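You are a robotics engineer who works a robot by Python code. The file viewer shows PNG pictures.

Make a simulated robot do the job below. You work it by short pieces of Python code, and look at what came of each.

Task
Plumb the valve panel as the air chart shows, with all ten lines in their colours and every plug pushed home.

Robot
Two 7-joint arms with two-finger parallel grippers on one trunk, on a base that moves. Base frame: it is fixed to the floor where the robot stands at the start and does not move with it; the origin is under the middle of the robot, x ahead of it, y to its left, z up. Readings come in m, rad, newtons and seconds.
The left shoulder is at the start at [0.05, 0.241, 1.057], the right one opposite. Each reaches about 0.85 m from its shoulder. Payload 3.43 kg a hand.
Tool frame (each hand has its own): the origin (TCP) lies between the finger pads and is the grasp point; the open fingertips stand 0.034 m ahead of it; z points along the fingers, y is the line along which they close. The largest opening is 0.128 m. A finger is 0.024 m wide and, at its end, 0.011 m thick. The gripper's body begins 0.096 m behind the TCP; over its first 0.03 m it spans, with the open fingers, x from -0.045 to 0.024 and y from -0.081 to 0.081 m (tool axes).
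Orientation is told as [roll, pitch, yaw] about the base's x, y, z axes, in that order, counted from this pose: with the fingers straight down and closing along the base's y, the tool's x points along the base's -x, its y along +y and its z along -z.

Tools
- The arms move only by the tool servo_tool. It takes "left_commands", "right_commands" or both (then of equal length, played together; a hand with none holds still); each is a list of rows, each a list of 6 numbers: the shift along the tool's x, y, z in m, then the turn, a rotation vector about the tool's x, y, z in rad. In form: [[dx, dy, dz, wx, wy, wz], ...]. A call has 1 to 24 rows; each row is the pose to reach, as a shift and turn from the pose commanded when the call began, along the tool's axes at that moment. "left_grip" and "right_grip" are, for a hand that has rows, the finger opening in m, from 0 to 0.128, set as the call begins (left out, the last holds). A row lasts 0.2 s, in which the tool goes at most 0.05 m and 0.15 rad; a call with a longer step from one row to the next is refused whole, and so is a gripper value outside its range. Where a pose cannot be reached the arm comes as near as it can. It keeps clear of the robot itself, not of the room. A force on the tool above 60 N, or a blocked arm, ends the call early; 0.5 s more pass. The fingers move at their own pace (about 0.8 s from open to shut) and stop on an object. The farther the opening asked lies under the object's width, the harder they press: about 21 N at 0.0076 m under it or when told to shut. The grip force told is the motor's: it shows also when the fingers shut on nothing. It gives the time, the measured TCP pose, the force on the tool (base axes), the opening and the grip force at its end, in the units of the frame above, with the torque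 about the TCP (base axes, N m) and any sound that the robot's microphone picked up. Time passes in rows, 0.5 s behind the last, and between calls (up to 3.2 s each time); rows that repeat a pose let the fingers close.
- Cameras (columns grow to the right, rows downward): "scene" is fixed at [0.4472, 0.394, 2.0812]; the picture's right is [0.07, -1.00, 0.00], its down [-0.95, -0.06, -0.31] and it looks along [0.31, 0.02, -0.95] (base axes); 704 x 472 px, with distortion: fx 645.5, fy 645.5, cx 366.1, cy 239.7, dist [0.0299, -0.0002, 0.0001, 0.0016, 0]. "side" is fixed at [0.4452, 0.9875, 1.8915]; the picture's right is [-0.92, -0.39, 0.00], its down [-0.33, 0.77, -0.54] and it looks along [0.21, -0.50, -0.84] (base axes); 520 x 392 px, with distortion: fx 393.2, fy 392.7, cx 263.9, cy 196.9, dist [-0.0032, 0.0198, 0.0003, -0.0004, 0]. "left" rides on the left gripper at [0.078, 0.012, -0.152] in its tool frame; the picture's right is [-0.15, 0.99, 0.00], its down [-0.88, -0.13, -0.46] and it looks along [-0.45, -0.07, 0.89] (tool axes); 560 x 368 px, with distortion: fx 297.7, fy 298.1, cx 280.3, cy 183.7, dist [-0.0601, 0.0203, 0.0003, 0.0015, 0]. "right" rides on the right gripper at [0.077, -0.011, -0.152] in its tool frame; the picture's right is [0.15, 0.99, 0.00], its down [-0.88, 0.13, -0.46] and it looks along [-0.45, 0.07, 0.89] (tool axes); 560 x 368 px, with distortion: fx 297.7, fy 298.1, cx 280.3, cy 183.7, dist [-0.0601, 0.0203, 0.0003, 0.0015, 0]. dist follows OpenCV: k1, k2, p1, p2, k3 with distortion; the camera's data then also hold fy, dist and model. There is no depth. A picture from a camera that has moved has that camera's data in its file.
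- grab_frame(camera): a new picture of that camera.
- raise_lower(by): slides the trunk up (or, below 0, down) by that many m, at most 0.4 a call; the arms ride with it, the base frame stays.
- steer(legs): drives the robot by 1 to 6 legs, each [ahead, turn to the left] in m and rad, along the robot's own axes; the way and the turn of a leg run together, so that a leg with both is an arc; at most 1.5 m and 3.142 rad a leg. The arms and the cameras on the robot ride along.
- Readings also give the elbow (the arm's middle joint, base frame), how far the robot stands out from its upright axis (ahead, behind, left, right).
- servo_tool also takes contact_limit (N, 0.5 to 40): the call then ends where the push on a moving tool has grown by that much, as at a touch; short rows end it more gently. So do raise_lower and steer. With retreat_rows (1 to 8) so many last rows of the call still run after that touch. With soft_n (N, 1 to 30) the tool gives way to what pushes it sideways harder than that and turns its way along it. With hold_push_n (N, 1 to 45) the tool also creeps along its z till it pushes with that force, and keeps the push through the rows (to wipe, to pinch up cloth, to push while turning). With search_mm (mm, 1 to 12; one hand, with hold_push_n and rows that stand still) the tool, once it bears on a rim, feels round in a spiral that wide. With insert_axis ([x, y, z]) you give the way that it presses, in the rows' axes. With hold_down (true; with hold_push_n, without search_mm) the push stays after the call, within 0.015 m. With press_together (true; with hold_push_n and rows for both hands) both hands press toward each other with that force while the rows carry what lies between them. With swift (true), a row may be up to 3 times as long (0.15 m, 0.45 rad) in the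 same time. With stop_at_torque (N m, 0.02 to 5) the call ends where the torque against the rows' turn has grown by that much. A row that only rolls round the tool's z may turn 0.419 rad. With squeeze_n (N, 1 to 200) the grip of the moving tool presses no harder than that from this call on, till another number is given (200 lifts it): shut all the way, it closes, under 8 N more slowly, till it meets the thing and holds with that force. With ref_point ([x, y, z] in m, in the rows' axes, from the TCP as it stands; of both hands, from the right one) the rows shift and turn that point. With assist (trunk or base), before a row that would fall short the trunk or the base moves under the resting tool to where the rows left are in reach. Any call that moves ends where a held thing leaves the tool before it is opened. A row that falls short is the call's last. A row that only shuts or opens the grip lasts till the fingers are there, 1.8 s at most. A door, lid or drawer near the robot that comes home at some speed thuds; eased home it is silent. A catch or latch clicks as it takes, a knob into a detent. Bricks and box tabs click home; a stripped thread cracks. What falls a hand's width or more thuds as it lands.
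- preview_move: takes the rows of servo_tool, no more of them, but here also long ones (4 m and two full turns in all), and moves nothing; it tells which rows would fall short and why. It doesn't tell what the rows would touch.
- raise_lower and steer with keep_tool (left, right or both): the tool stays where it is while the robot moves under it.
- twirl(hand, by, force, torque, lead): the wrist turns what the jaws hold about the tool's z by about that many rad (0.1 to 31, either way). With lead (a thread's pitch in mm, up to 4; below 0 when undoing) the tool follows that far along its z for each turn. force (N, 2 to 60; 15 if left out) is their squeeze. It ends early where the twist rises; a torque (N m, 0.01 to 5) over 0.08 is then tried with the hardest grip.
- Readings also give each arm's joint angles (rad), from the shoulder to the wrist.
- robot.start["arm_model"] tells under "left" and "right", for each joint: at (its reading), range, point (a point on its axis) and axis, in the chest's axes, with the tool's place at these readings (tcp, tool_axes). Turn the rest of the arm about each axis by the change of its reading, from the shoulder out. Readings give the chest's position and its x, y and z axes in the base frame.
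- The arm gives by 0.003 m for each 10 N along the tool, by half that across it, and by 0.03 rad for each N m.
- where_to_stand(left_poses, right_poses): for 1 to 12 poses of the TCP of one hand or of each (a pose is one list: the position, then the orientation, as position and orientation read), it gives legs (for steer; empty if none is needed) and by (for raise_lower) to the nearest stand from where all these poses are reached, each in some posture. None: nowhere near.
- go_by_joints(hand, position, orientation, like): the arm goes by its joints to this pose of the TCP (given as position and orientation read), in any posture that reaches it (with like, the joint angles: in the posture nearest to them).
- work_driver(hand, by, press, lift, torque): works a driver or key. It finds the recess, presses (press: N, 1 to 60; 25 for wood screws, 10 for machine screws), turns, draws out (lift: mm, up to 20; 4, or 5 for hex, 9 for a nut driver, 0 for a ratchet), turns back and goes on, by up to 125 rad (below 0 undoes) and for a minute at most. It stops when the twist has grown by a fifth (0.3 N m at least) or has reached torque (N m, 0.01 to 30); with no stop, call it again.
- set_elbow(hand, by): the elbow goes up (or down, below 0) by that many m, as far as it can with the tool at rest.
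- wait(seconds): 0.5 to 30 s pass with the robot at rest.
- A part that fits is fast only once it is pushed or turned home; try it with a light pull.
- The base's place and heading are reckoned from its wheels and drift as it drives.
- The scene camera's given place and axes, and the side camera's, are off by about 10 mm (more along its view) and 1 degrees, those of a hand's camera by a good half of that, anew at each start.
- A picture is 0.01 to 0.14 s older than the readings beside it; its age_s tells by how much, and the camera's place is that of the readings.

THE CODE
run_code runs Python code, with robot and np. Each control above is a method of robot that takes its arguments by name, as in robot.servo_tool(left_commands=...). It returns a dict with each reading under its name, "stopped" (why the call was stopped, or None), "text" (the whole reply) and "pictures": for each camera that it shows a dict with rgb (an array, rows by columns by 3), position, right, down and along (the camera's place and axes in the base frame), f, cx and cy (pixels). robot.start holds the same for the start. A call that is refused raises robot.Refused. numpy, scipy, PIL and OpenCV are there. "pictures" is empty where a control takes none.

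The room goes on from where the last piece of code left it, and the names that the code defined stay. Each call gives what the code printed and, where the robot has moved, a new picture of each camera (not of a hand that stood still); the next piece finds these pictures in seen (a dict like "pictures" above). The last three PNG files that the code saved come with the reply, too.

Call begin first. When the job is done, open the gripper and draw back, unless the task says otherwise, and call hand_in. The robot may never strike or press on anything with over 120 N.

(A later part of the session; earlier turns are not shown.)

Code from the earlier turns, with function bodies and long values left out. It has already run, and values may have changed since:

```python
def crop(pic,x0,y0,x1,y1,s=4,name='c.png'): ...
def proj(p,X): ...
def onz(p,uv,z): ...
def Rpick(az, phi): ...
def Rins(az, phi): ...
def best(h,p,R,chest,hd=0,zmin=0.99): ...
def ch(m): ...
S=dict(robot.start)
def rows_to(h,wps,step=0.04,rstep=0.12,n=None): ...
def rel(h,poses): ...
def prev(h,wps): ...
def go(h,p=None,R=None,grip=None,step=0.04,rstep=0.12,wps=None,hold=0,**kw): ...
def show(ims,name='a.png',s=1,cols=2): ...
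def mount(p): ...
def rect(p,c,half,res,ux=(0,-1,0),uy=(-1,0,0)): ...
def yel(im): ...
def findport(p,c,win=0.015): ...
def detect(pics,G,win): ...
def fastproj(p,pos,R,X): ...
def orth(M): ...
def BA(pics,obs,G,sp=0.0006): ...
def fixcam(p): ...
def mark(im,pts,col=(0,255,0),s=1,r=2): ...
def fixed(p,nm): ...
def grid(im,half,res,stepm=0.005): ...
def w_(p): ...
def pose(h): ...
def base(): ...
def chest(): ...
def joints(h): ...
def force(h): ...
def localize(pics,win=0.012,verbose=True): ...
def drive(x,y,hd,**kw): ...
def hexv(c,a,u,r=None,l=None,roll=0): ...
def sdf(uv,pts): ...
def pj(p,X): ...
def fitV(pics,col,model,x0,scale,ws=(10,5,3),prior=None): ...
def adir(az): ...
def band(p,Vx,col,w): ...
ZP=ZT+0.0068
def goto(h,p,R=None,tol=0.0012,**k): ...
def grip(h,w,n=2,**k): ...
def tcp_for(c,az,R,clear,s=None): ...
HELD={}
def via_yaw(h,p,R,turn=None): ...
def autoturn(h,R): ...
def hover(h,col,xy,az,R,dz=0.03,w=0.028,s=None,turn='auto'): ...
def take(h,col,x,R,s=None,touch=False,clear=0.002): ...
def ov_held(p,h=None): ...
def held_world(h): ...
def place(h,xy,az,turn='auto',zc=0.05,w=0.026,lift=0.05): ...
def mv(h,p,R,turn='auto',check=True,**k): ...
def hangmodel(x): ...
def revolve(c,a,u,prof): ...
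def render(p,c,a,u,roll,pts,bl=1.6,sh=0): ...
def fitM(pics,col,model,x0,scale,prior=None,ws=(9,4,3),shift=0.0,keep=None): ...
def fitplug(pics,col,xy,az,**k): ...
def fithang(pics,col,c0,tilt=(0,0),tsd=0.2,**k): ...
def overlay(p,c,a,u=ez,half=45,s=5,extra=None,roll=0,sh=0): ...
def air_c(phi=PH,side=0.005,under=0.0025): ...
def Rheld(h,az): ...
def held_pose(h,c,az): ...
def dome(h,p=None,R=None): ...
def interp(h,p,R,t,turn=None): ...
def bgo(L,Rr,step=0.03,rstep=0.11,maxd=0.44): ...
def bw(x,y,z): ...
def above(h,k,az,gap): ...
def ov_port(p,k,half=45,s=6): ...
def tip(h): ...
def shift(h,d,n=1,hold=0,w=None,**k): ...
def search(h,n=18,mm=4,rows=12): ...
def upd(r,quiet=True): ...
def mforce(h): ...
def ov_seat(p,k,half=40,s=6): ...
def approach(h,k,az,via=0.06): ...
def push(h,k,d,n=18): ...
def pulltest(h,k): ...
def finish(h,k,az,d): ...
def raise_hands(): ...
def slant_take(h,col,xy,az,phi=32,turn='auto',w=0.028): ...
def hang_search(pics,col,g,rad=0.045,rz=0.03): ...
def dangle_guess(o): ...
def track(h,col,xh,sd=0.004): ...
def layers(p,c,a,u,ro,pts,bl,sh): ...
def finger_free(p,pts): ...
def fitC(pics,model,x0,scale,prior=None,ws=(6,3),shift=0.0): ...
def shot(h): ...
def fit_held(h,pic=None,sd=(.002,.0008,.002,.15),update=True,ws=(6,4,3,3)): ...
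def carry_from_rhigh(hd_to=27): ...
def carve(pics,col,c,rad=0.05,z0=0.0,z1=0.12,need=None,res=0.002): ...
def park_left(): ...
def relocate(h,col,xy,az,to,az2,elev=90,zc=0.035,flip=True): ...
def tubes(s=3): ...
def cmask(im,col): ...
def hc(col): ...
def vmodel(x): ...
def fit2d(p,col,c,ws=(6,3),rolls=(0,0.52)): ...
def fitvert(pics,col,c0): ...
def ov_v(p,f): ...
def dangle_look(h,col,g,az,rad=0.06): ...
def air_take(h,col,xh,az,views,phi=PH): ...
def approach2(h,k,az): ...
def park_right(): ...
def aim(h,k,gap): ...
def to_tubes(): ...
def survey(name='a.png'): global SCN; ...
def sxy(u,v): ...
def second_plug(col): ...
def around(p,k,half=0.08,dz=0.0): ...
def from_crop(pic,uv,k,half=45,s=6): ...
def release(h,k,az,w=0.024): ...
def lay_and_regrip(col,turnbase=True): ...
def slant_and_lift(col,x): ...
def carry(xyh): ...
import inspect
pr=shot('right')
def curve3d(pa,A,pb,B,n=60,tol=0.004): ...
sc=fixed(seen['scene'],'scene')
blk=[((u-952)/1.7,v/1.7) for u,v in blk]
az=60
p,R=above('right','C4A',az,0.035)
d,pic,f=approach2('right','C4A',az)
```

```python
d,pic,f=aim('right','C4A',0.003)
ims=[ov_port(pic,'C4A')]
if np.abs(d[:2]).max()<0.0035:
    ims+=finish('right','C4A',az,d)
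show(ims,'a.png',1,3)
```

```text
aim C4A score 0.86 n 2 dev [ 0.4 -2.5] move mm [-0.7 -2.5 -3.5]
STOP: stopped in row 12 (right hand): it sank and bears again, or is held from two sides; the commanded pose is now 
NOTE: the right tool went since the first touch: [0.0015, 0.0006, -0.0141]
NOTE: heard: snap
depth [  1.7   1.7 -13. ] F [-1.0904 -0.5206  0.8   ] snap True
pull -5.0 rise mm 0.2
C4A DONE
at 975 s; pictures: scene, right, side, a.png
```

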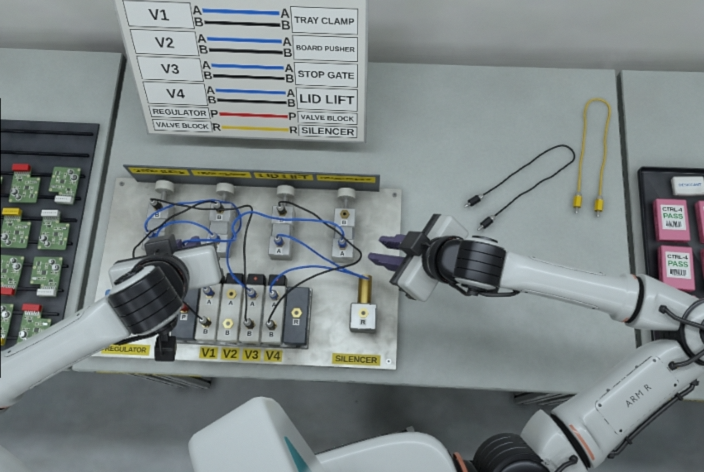

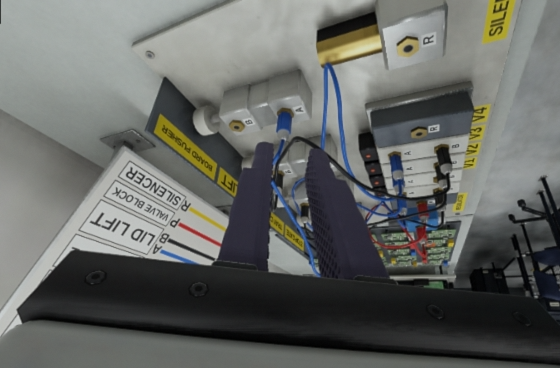

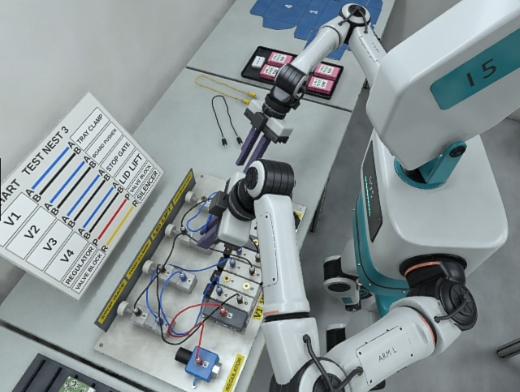

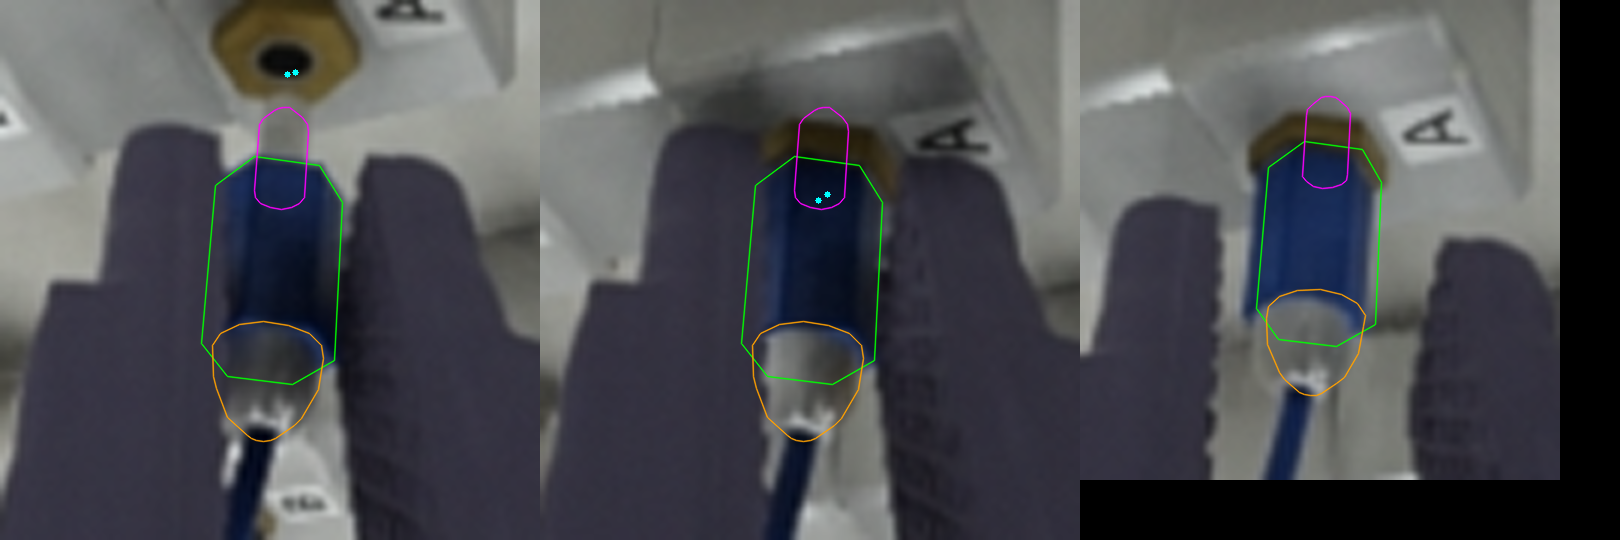

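```python
park_right()
az=3
mv('left',*above('left','V2A',az,0.13),step=0.025)
pic=shot('left');show([pic['rgb']],'a.png',2,1)
```

```text
OFF right 0.0031 0.003
at 979 s; pictures: scene, right, left, side, a.png
```

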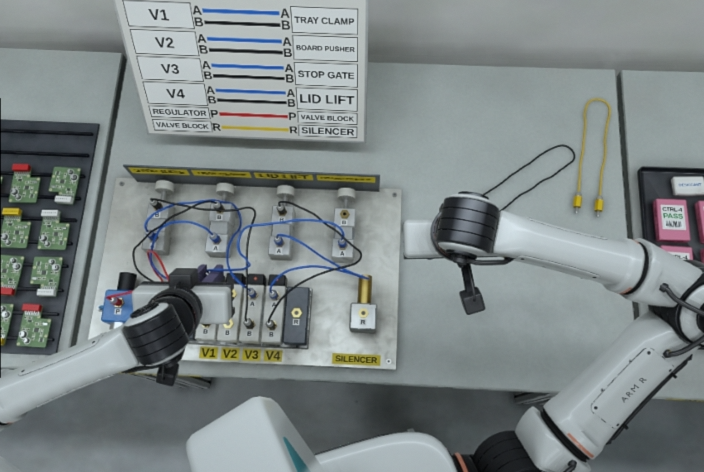

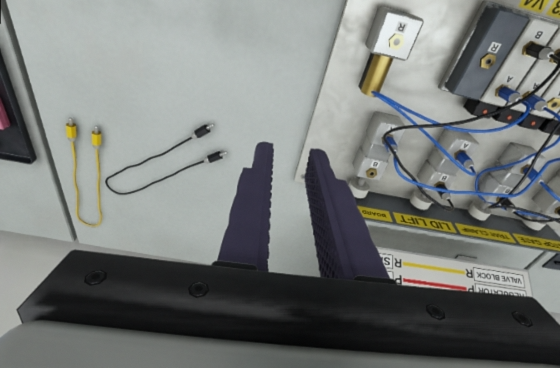

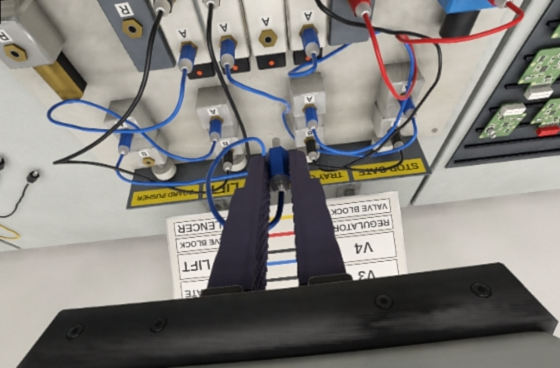

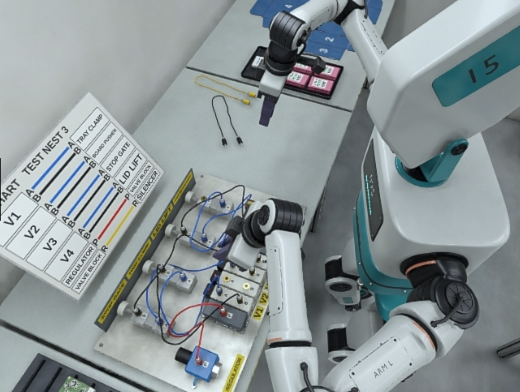

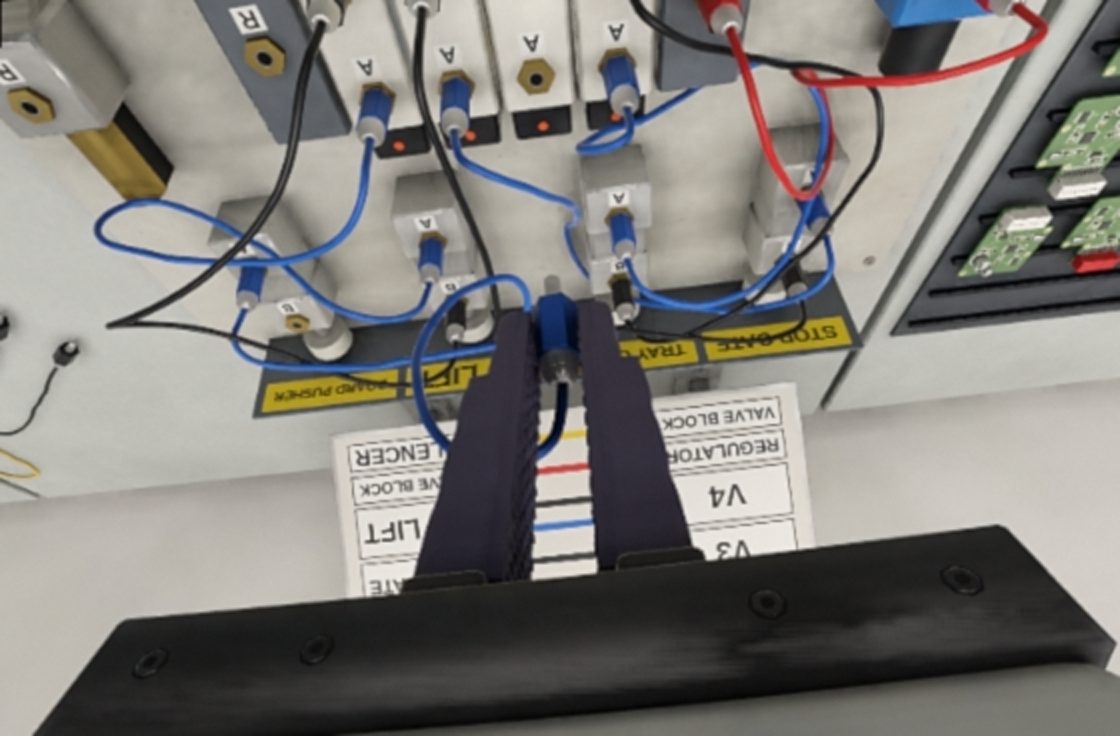

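```python
go('left',*above('left','V2A',az,0.04),step=0.015)
d,pic,f=approach2('left','V2A',az)
show([ov_port(pic,'V2A'),pic['rgb']],'a.png',1,2); print(force('left'))
```

```text
OFF left 0.0044 0.003
aim V2A score 0.91 n 3 dev [0.4 0.3] move mm [-0.4  0.5 -3.1]
aim V2A score 0.86 n 3 dev [1.9 0.2] move mm [-0.9  0.4 -4.6]
[-0.798 -0.115  0.1  ]
at 983 s; pictures: scene, left, side, a.png
```

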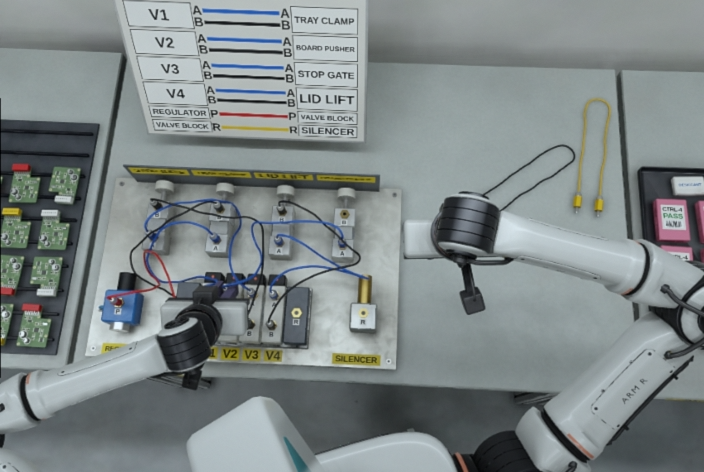

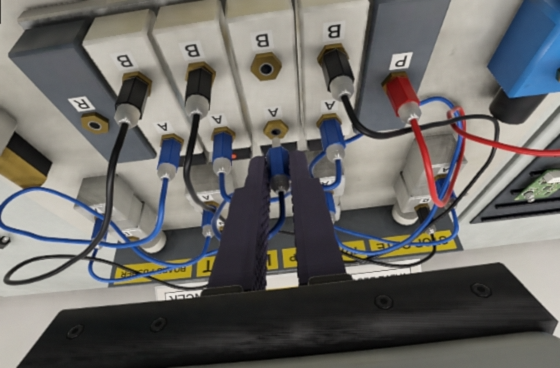

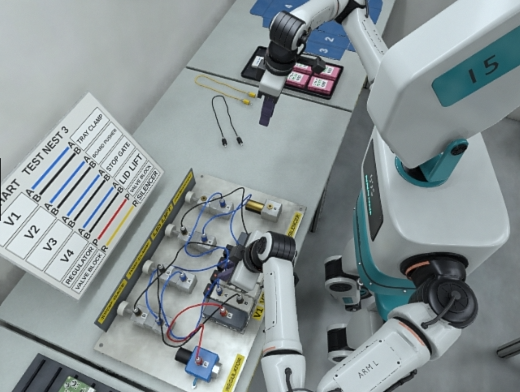

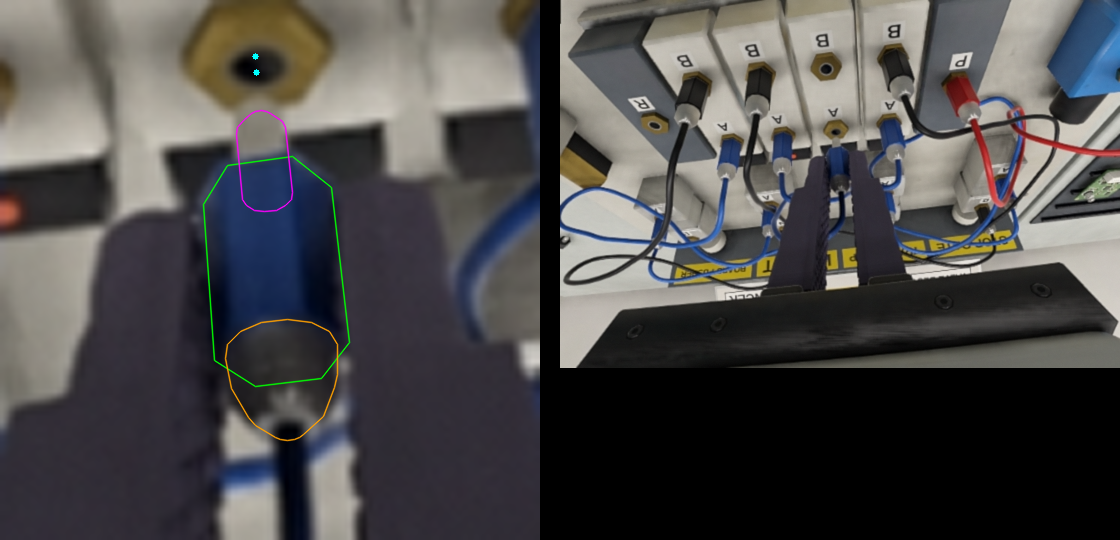

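```python
ims=finish('left','V2A',az,d)
show(ims,'a.png',1,3)
```

```text
STOP: stopped in row 12 (left hand): it sank and bears again, or is held from two sides; the commanded pose is now t
NOTE: the left tool went since the first touch: [0.0034, -0.0009, -0.013]
NOTE: heard: snap
depth [  4.5  -0.7 -14.5] F [-2.3071  0.3567  4.1   ] snap True
pull -5.2 rise mm 0.1
V2A DONE
at 997 s; pictures: scene, left, side, a.png
```

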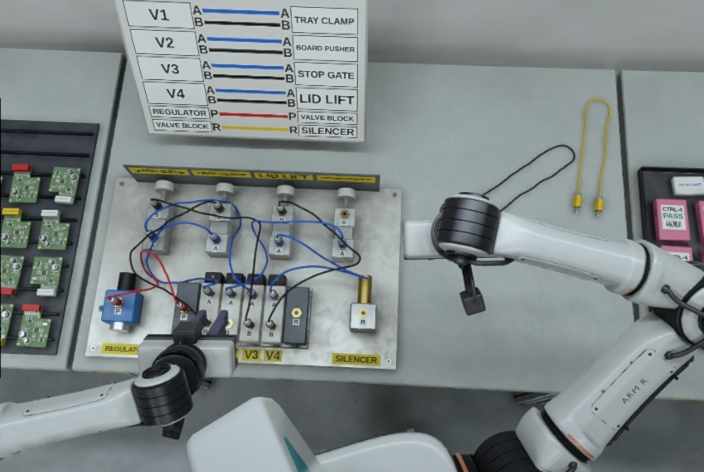

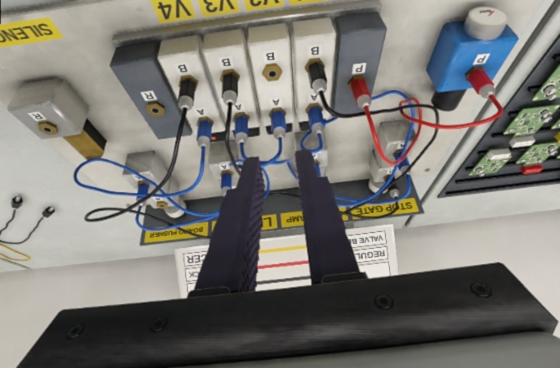

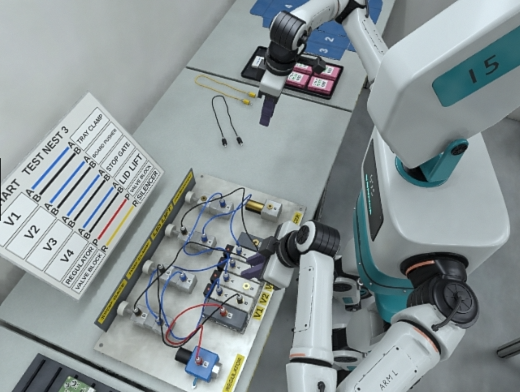

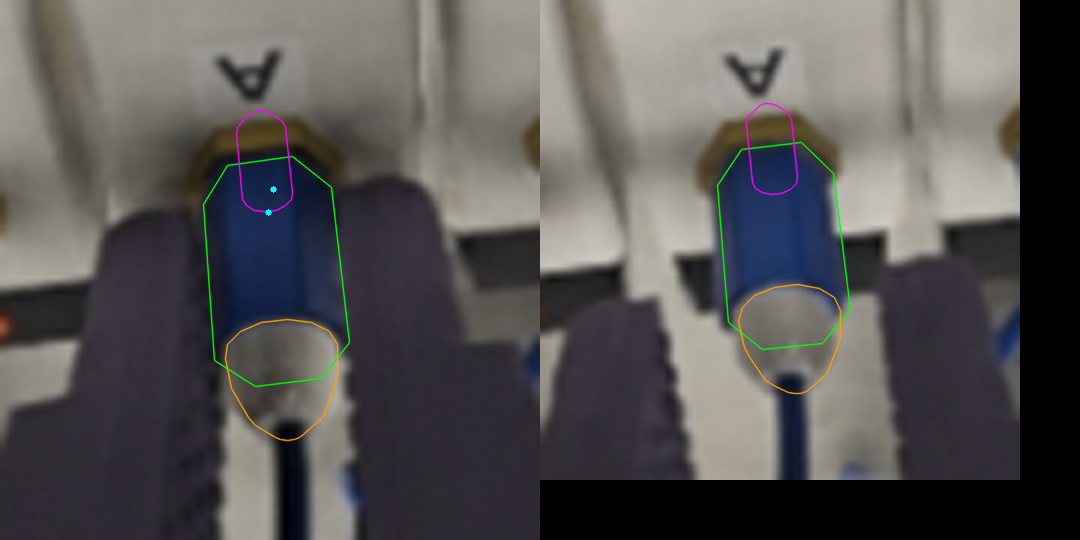

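```python
localize([shot('left')],0.01)
park_left()
pic=shot('right')
for xy,a in (((0.888,0.189),137),((0.935,0.215),130)):
    x,e=fitplug(pic,'black',xy,a);print(x,e)
    R=Rpick(x[2],100);p=tcp_for(x,x[2],R,0.002)
    print(prev('right',via_yaw('right',p+[0,0,0.07],R,None)+[(p,R)])[:400])
print(joints('right'),base())
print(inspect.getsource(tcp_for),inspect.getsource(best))
```

```text
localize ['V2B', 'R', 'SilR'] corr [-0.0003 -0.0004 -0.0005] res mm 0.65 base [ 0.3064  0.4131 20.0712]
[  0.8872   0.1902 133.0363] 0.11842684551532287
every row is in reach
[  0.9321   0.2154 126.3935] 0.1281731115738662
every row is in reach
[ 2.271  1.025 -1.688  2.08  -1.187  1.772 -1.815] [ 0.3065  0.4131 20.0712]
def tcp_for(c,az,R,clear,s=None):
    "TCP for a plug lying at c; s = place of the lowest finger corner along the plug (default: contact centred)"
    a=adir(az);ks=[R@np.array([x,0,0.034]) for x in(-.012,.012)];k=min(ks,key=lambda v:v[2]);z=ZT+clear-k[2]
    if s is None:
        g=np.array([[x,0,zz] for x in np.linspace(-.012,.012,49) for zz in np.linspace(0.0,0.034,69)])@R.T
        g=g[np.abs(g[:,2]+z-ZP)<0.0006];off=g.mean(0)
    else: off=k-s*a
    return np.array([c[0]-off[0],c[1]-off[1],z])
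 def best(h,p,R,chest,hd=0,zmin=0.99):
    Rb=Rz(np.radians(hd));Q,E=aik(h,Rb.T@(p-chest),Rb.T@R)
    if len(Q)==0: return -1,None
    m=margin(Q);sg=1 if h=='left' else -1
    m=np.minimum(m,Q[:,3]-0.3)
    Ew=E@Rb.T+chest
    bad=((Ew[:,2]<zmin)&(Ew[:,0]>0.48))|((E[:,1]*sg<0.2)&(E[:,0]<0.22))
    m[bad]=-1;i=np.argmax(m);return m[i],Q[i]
at 1000 s; pictures: scene, left, side
```

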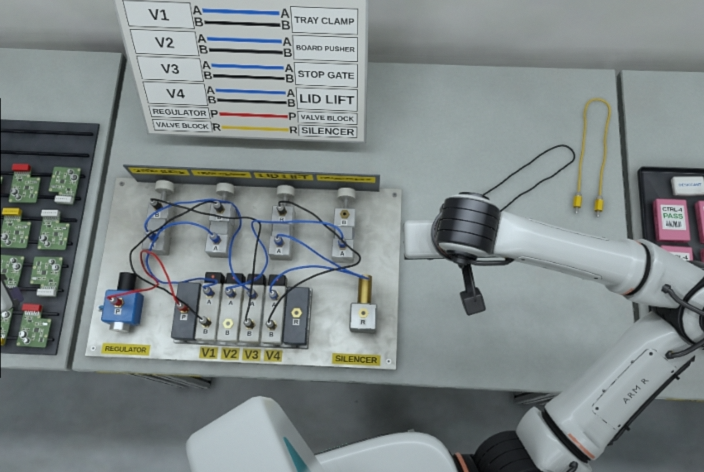

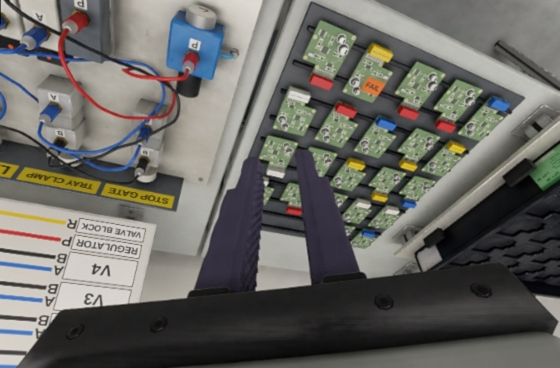

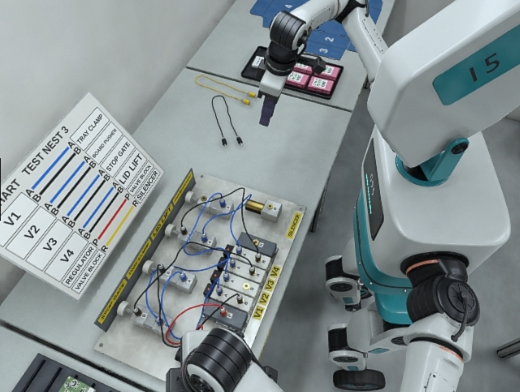

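```python
x,pic=hover('right','black',(0.8872,0.1902),133,Rpick(133,100),w=0.026)
show([overlay(pic,np.r_[x[:2],ZP],adir(x[2]))],'a.png');print(joints('right'))
```

```text
plug [  0.8865   0.1904 133.8781] rms 0.1 moved mm [-0.7  0.2]
[ 1.829  1.108 -2.011  1.726 -1.663  1.384 -1.353]
at 1003 s; pictures: scene, right, side, a.png
```

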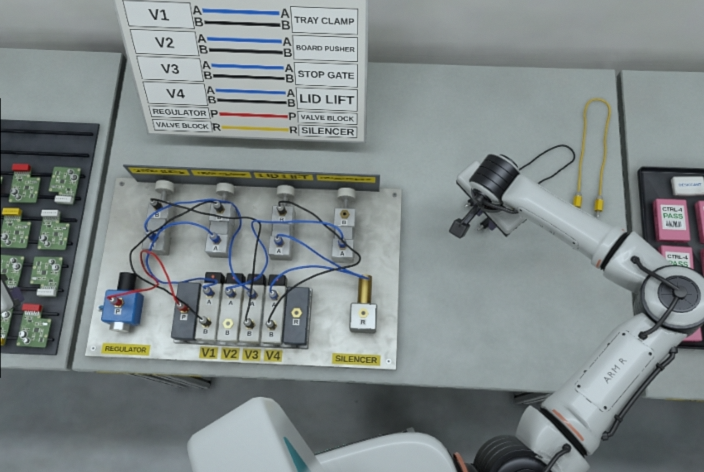

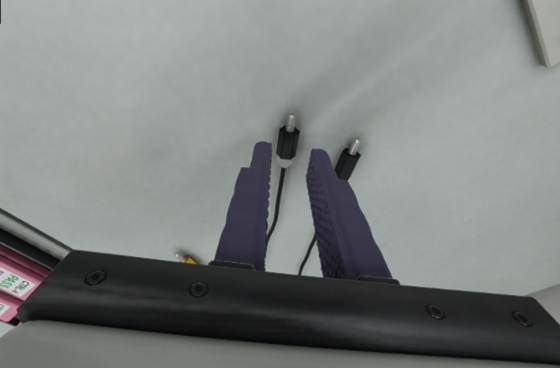

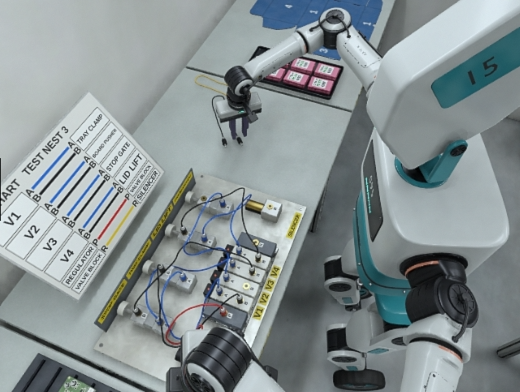

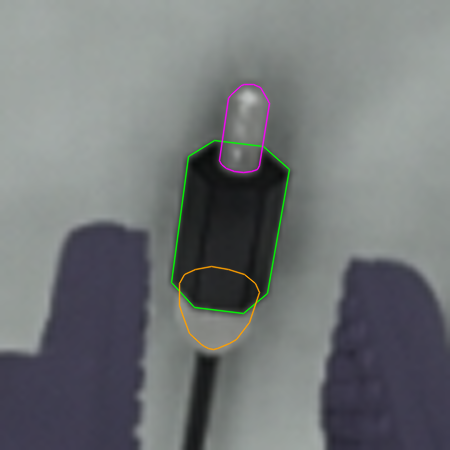

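```python
take('right','black',x,Rpick(x[2],100),clear=0.001)
go('right',pose('right')[0]+[0,0,0.08],step=0.02)
mv('right',[0.90,0.19,1.15],Rpick(95,70),step=0.02)
mv('right',[0.91,0.19,1.32],Rpick(60,35),step=0.02)
mv('right',[0.90,0.18,1.46],Rpick(40,15),step=0.015)
print(joints('right'),S['right_gripper_width'])
```

```text
grip 0.0148 21.0 c [-0.0003  0.      0.0307] a [ 0.9837  0.     -0.18  ] F [0.1817 1.0035 0.2   ]
OFF right 0.0032 0.011
[ 2.573  1.309 -1.595  1.478 -1.26   1.222 -0.04 ] 0.0147
at 1016 s; pictures: scene, right, side
```

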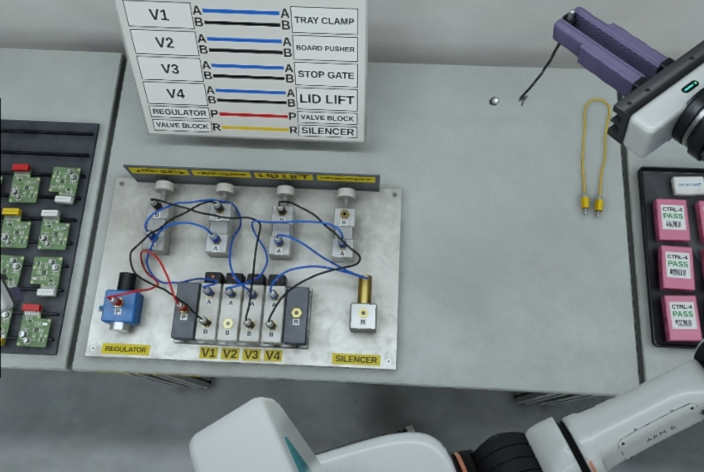

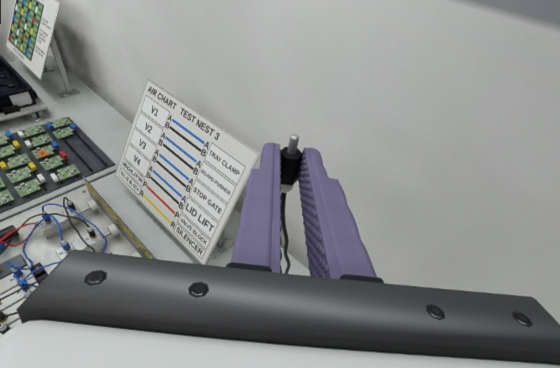

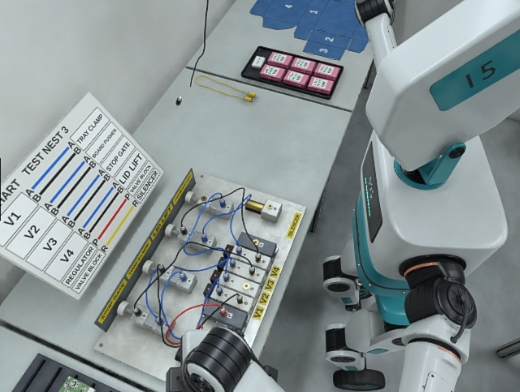

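```python
mv('left',bw(0.36,0.24,1.2),Rins(20,10),step=0.03)
x,ims=lay_and_regrip('black')
show(ims,'a.png')
```

```text
OFF left 0.0045 0.009
base [0.303  0.4147 0.3042]
localize ['V2B', 'R'] corr [-0.0003 -0.0006 -0.0046] res mm 0.1 base [0.3027 0.4141 0.0413]
placed F [-0.3    -0.0041 -0.5   ]
laid [ 0.8616  0.3038 57.0935] 0.2
at 1043 s; pictures: scene, right, left, side, a.png
```

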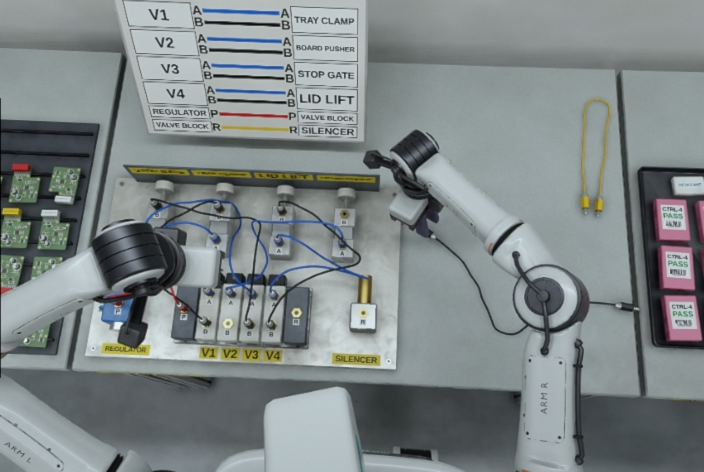

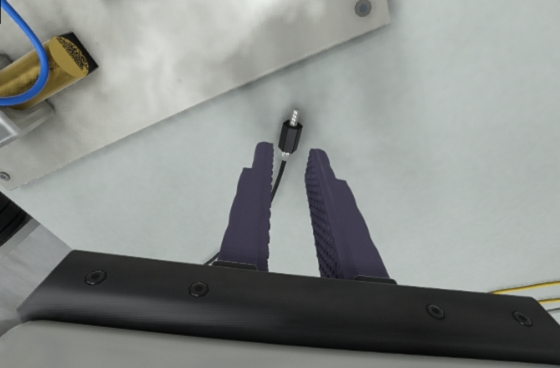

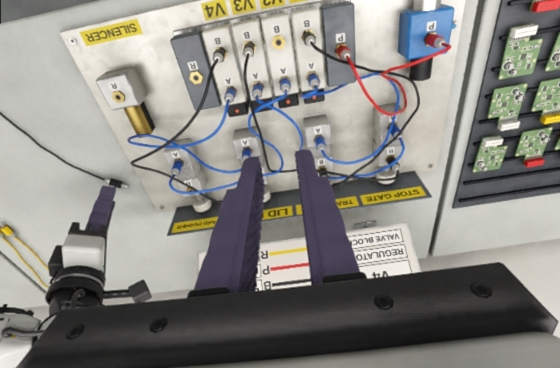

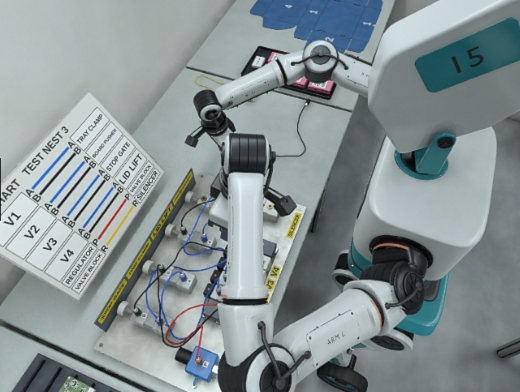

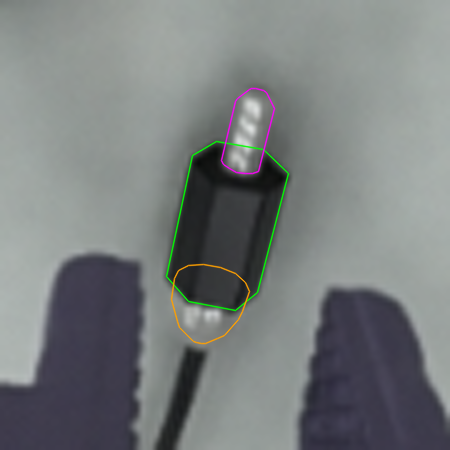

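```python
mv('left',bw(0.40,0.28,1.2),Rins(0,20),step=0.03)
ims=slant_and_lift('black',x)
show(ims,'a.png',1,3)
```

```text
plug [ 0.8606  0.3044 57.2551] rms 0.1 moved mm [-1.1  0.6]
STOP: stopped in row 9 (right hand): the force on the tool changed by as much as was asked; the commanded pose now l
touch dz mm -0.2
in tool [-0.0047  0.0019  0.0339] [ 0.5285 -0.0005  0.849 ] rms 0.1 s mm -3.8
grip 0.0146 20.9
[ 1.356  0.995 -1.735  1.777 -1.229  0.304 -0.613]
OFF right 0.0031 0.003
at 1062 s; pictures: scene, right, left, side, a.png
```

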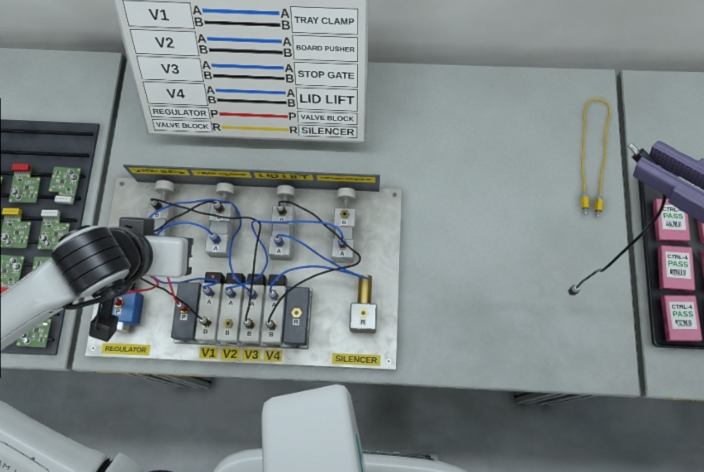

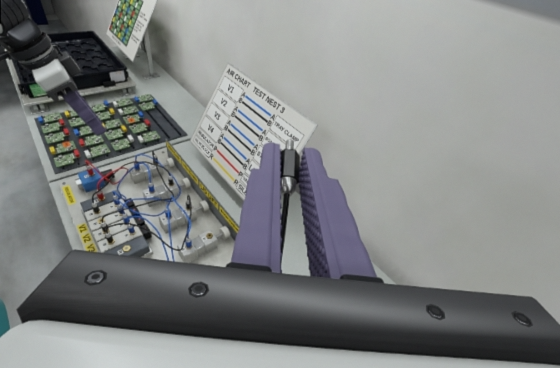

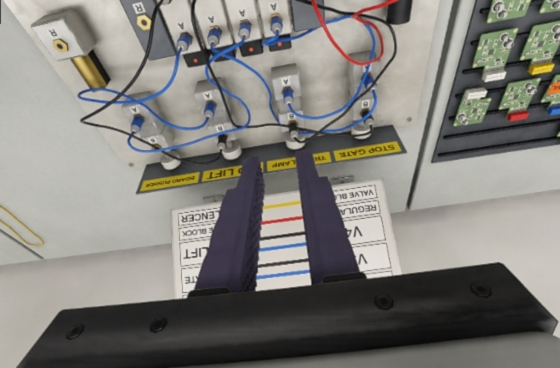

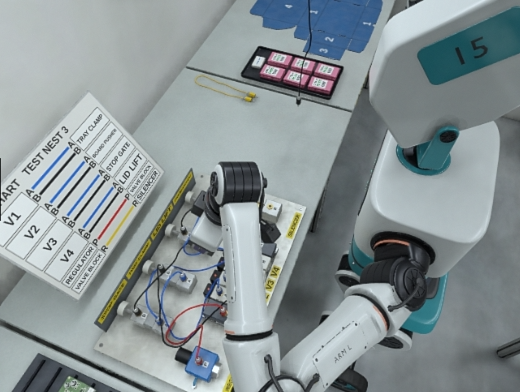

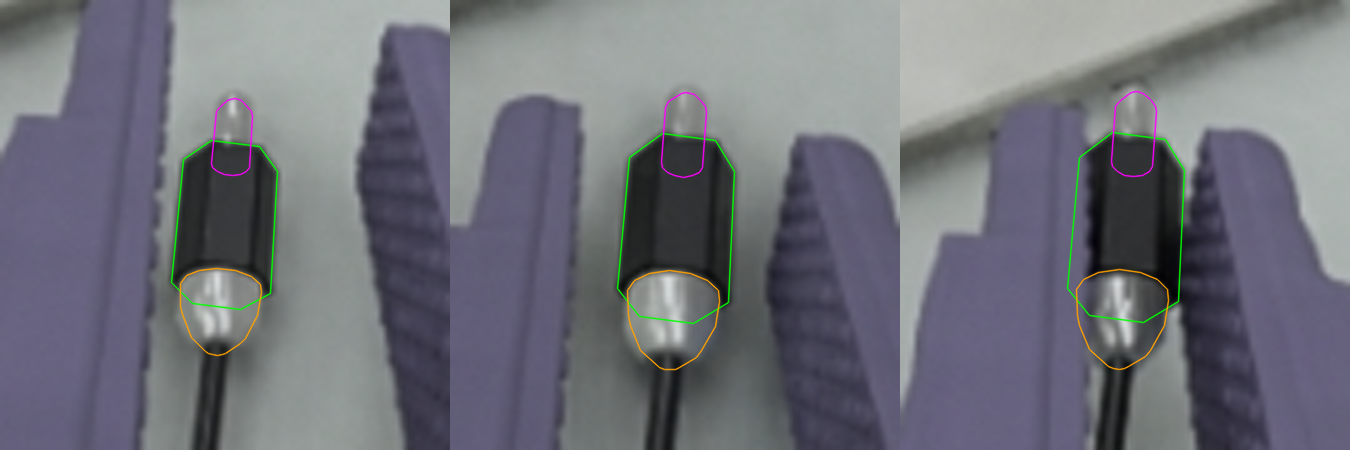

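```python
xh,v,ims=second_plug('black')
show(ims,'a.png')
print(HELD.keys())
```

```text
search [0.75   0.2927 1.0045] [0.8069 0.7955] fit [0.7495 0.292  1.0044 0.3254] 0.12 ray err mm [0.8 0.8] vs guess mm [ -0. -13.   6.]
in tool err mm [-1.2  1.8 -1.3] rms 0.13 ray err [1.  0.7 0.1 0.8]
grip 0.0148 21.1
dict_keys(['right', 'left'])
at 1082 s; pictures: scene, right, left, side, a.png
```

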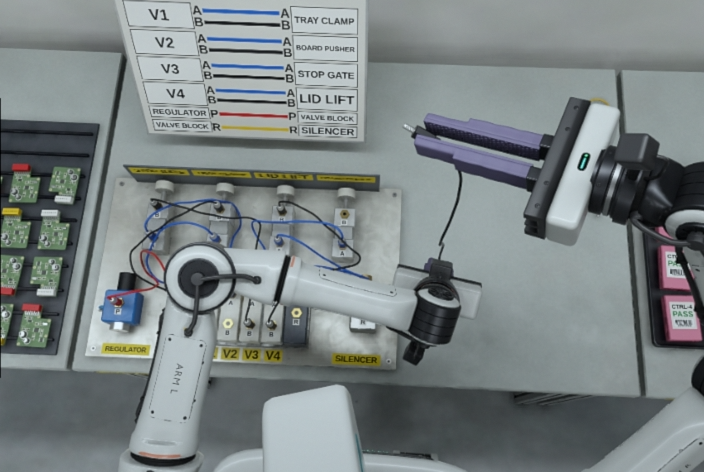

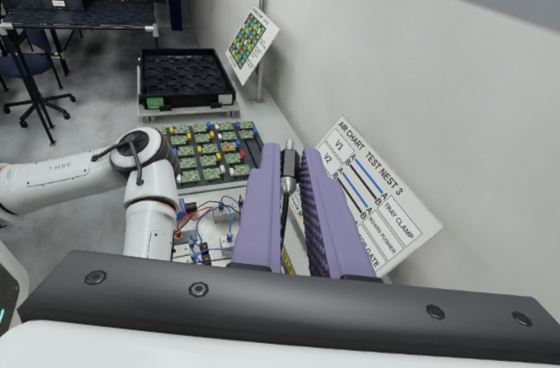

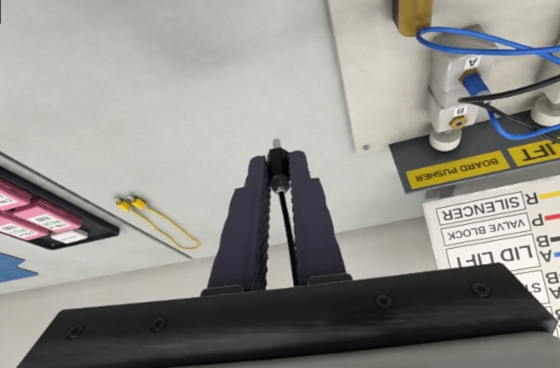

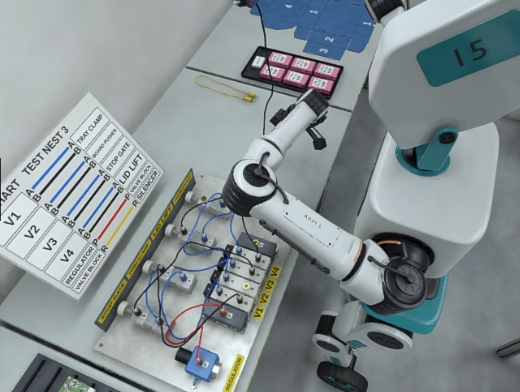

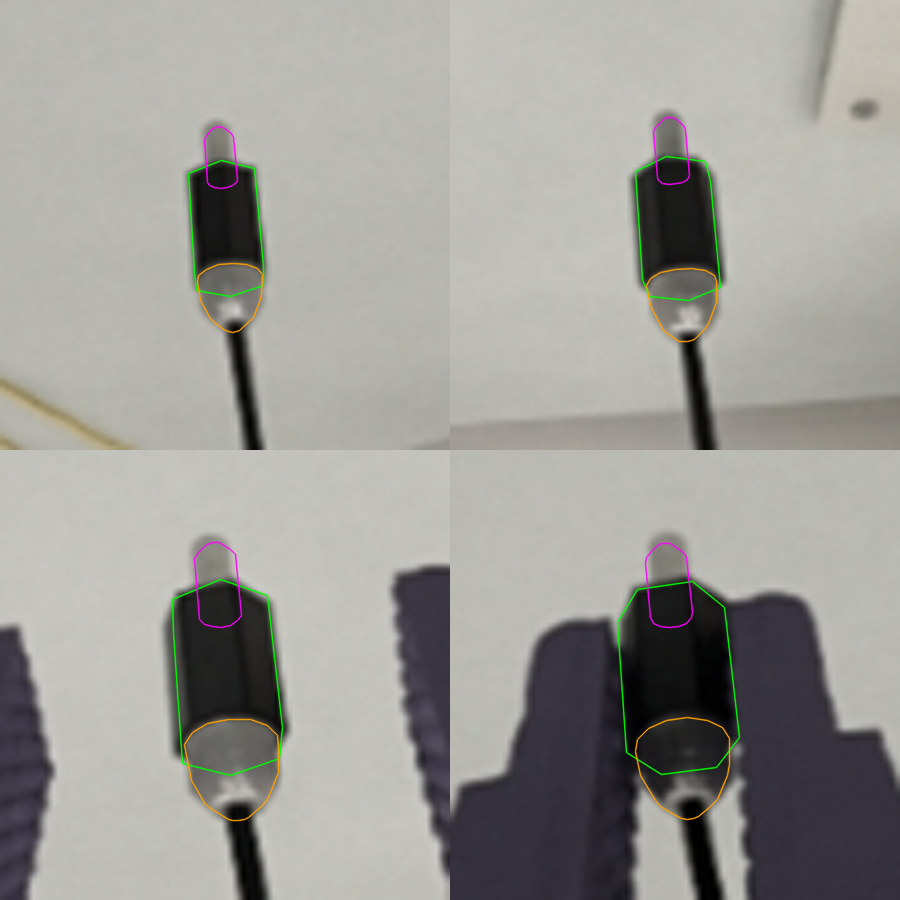

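```python
HELD['left']['c']+=[0.0004,0.0003,0]
carry((0.30,0.40,20))
az=60
p,R=above('right','C4B',az,0.13)
bgo(held_pose('left',[0.74,0.66,1.16],15),(p+[-0.005,-0.075,0],R),step=0.025)
p,R=above('right','C4B',az,0.035)
print(prev('right',[(p+[0,-0.075,0],R),(p,R),(p-[0,0,0.05],R)]))
go('right',p+[-0.005,-0.075,0],R,step=0.02)
pic=shot('right');show([pic['rgb']],'a.png',2,1)
```

```text
base [ 0.3034  0.4112 19.5792]
no ports seen
every row is in reach
OFF right 0.0041 0.002
at 1097 s; pictures: scene, right, left, side, a.png
```

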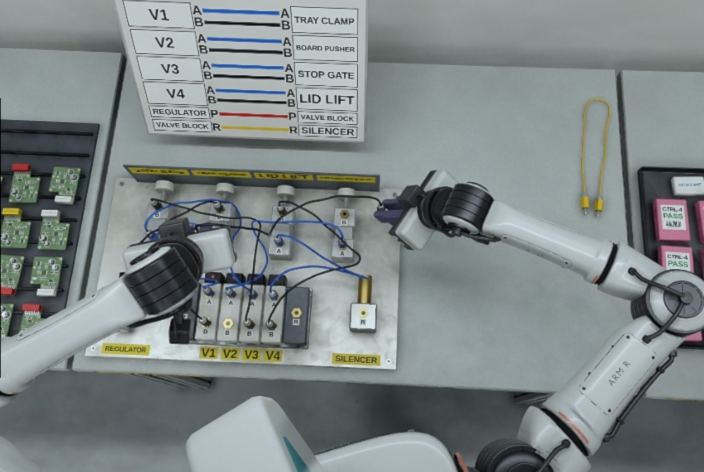

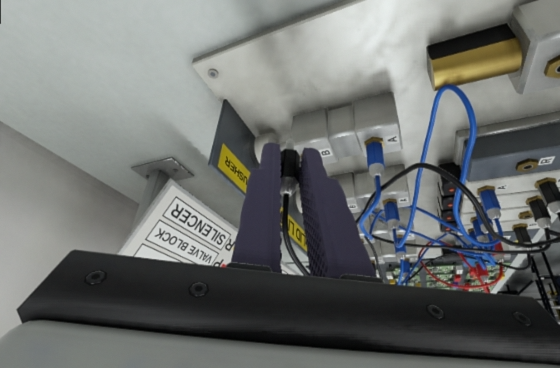

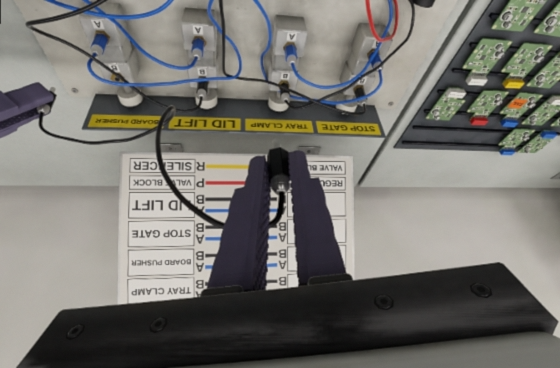

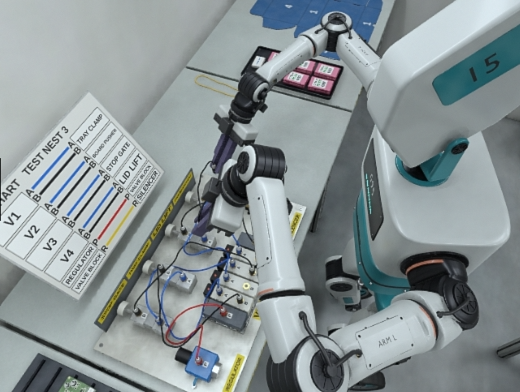

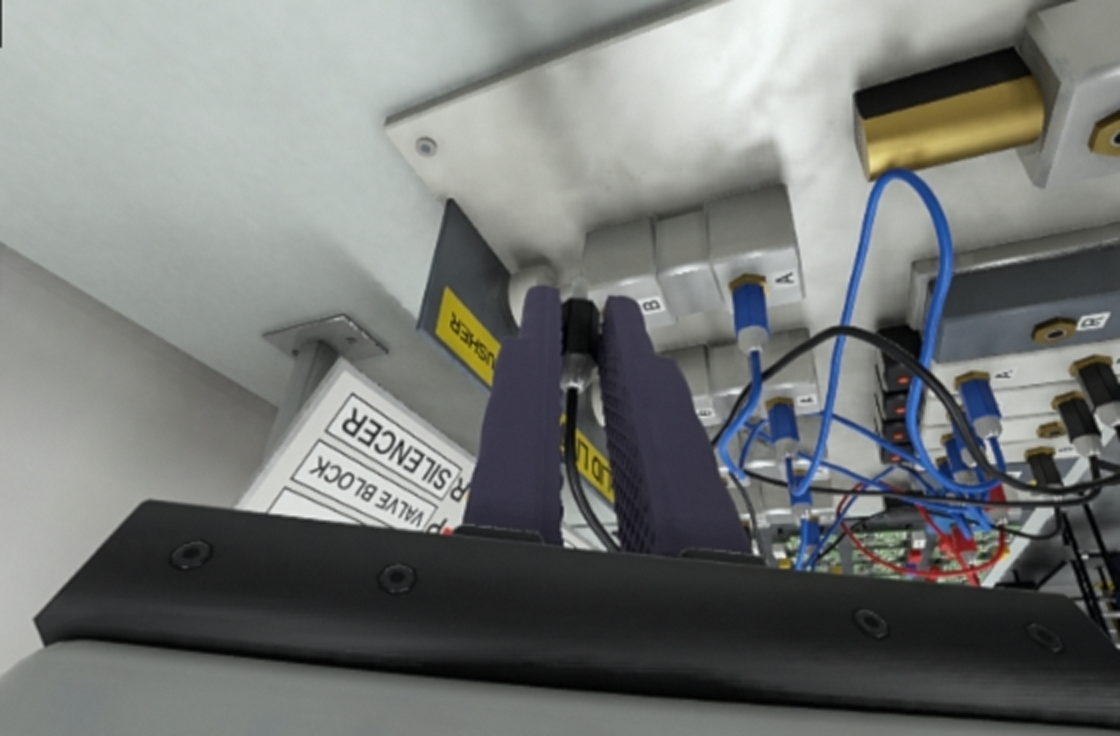

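```python
go('right',*above('right','C4B',az,0.03),step=0.012,hold=1)
localize([shot('right')],0.014)
go('right',*above('right','C4B',az,0.025),step=0.012)
d,pic,f=approach2('right','C4B',az)
show([ov_port(pic,'C4B'),pic['rgb']],'a.png',1,2); print(force('right'))
```

```text
localize ['C4B'] corr [-0.0003  0.0024  0.0055] res mm 0.03 base [ 0.3032  0.4135 19.8924]
aim C4B score 0.9 n 1 dev [-1.2  1.2] move mm [ 0.6  0.7 -3.4]
aim C4B score 0.9 n 1 dev [0.3 2.8] move mm [ 0.6  1.5 -7.6]
[ 0.1057 -0.298  -0.3   ]
at 1101 s; pictures: scene, right, side, a.png
```

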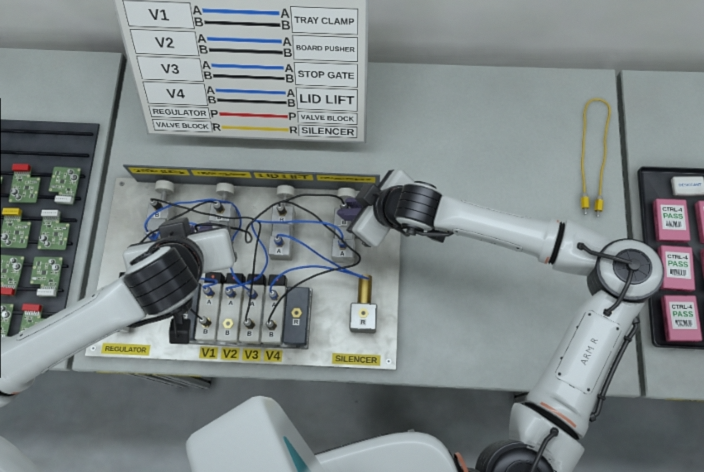

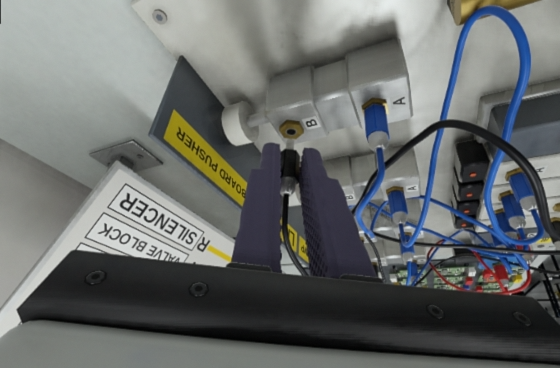

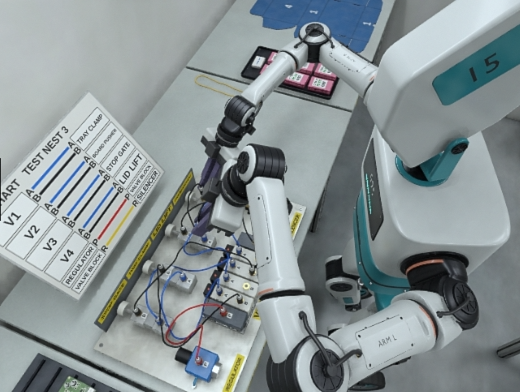

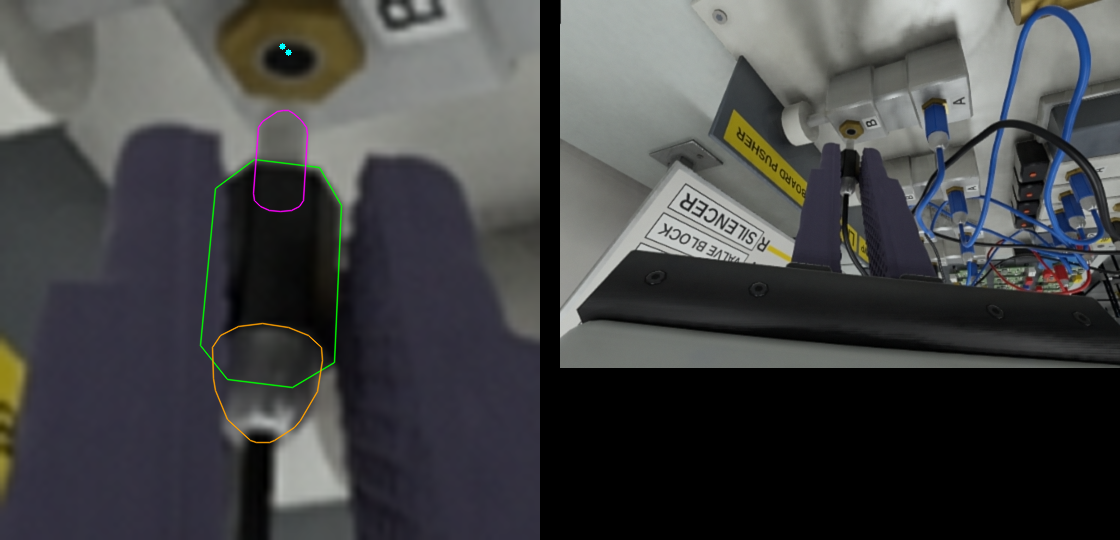

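```python
ims=finish('right','C4B',az,np.array([0.0003,0.0002,-0.0055]))
show(ims,'a.png',1,3)
```

```text
STOP: stopped in row 12 (right hand): it sank and bears again, or is held from two sides; the commanded pose is now 
NOTE: the right tool went since the first touch: [-0.0003, -0.0008, -0.0097]
NOTE: heard: snap
depth [  1.8   3.8 -14.8] F [-1.094  -0.3211  1.6   ] snap True
pull -4.6 rise mm 0.0
C4B DONE
at 1111 s; pictures: scene, right, side, a.png
```

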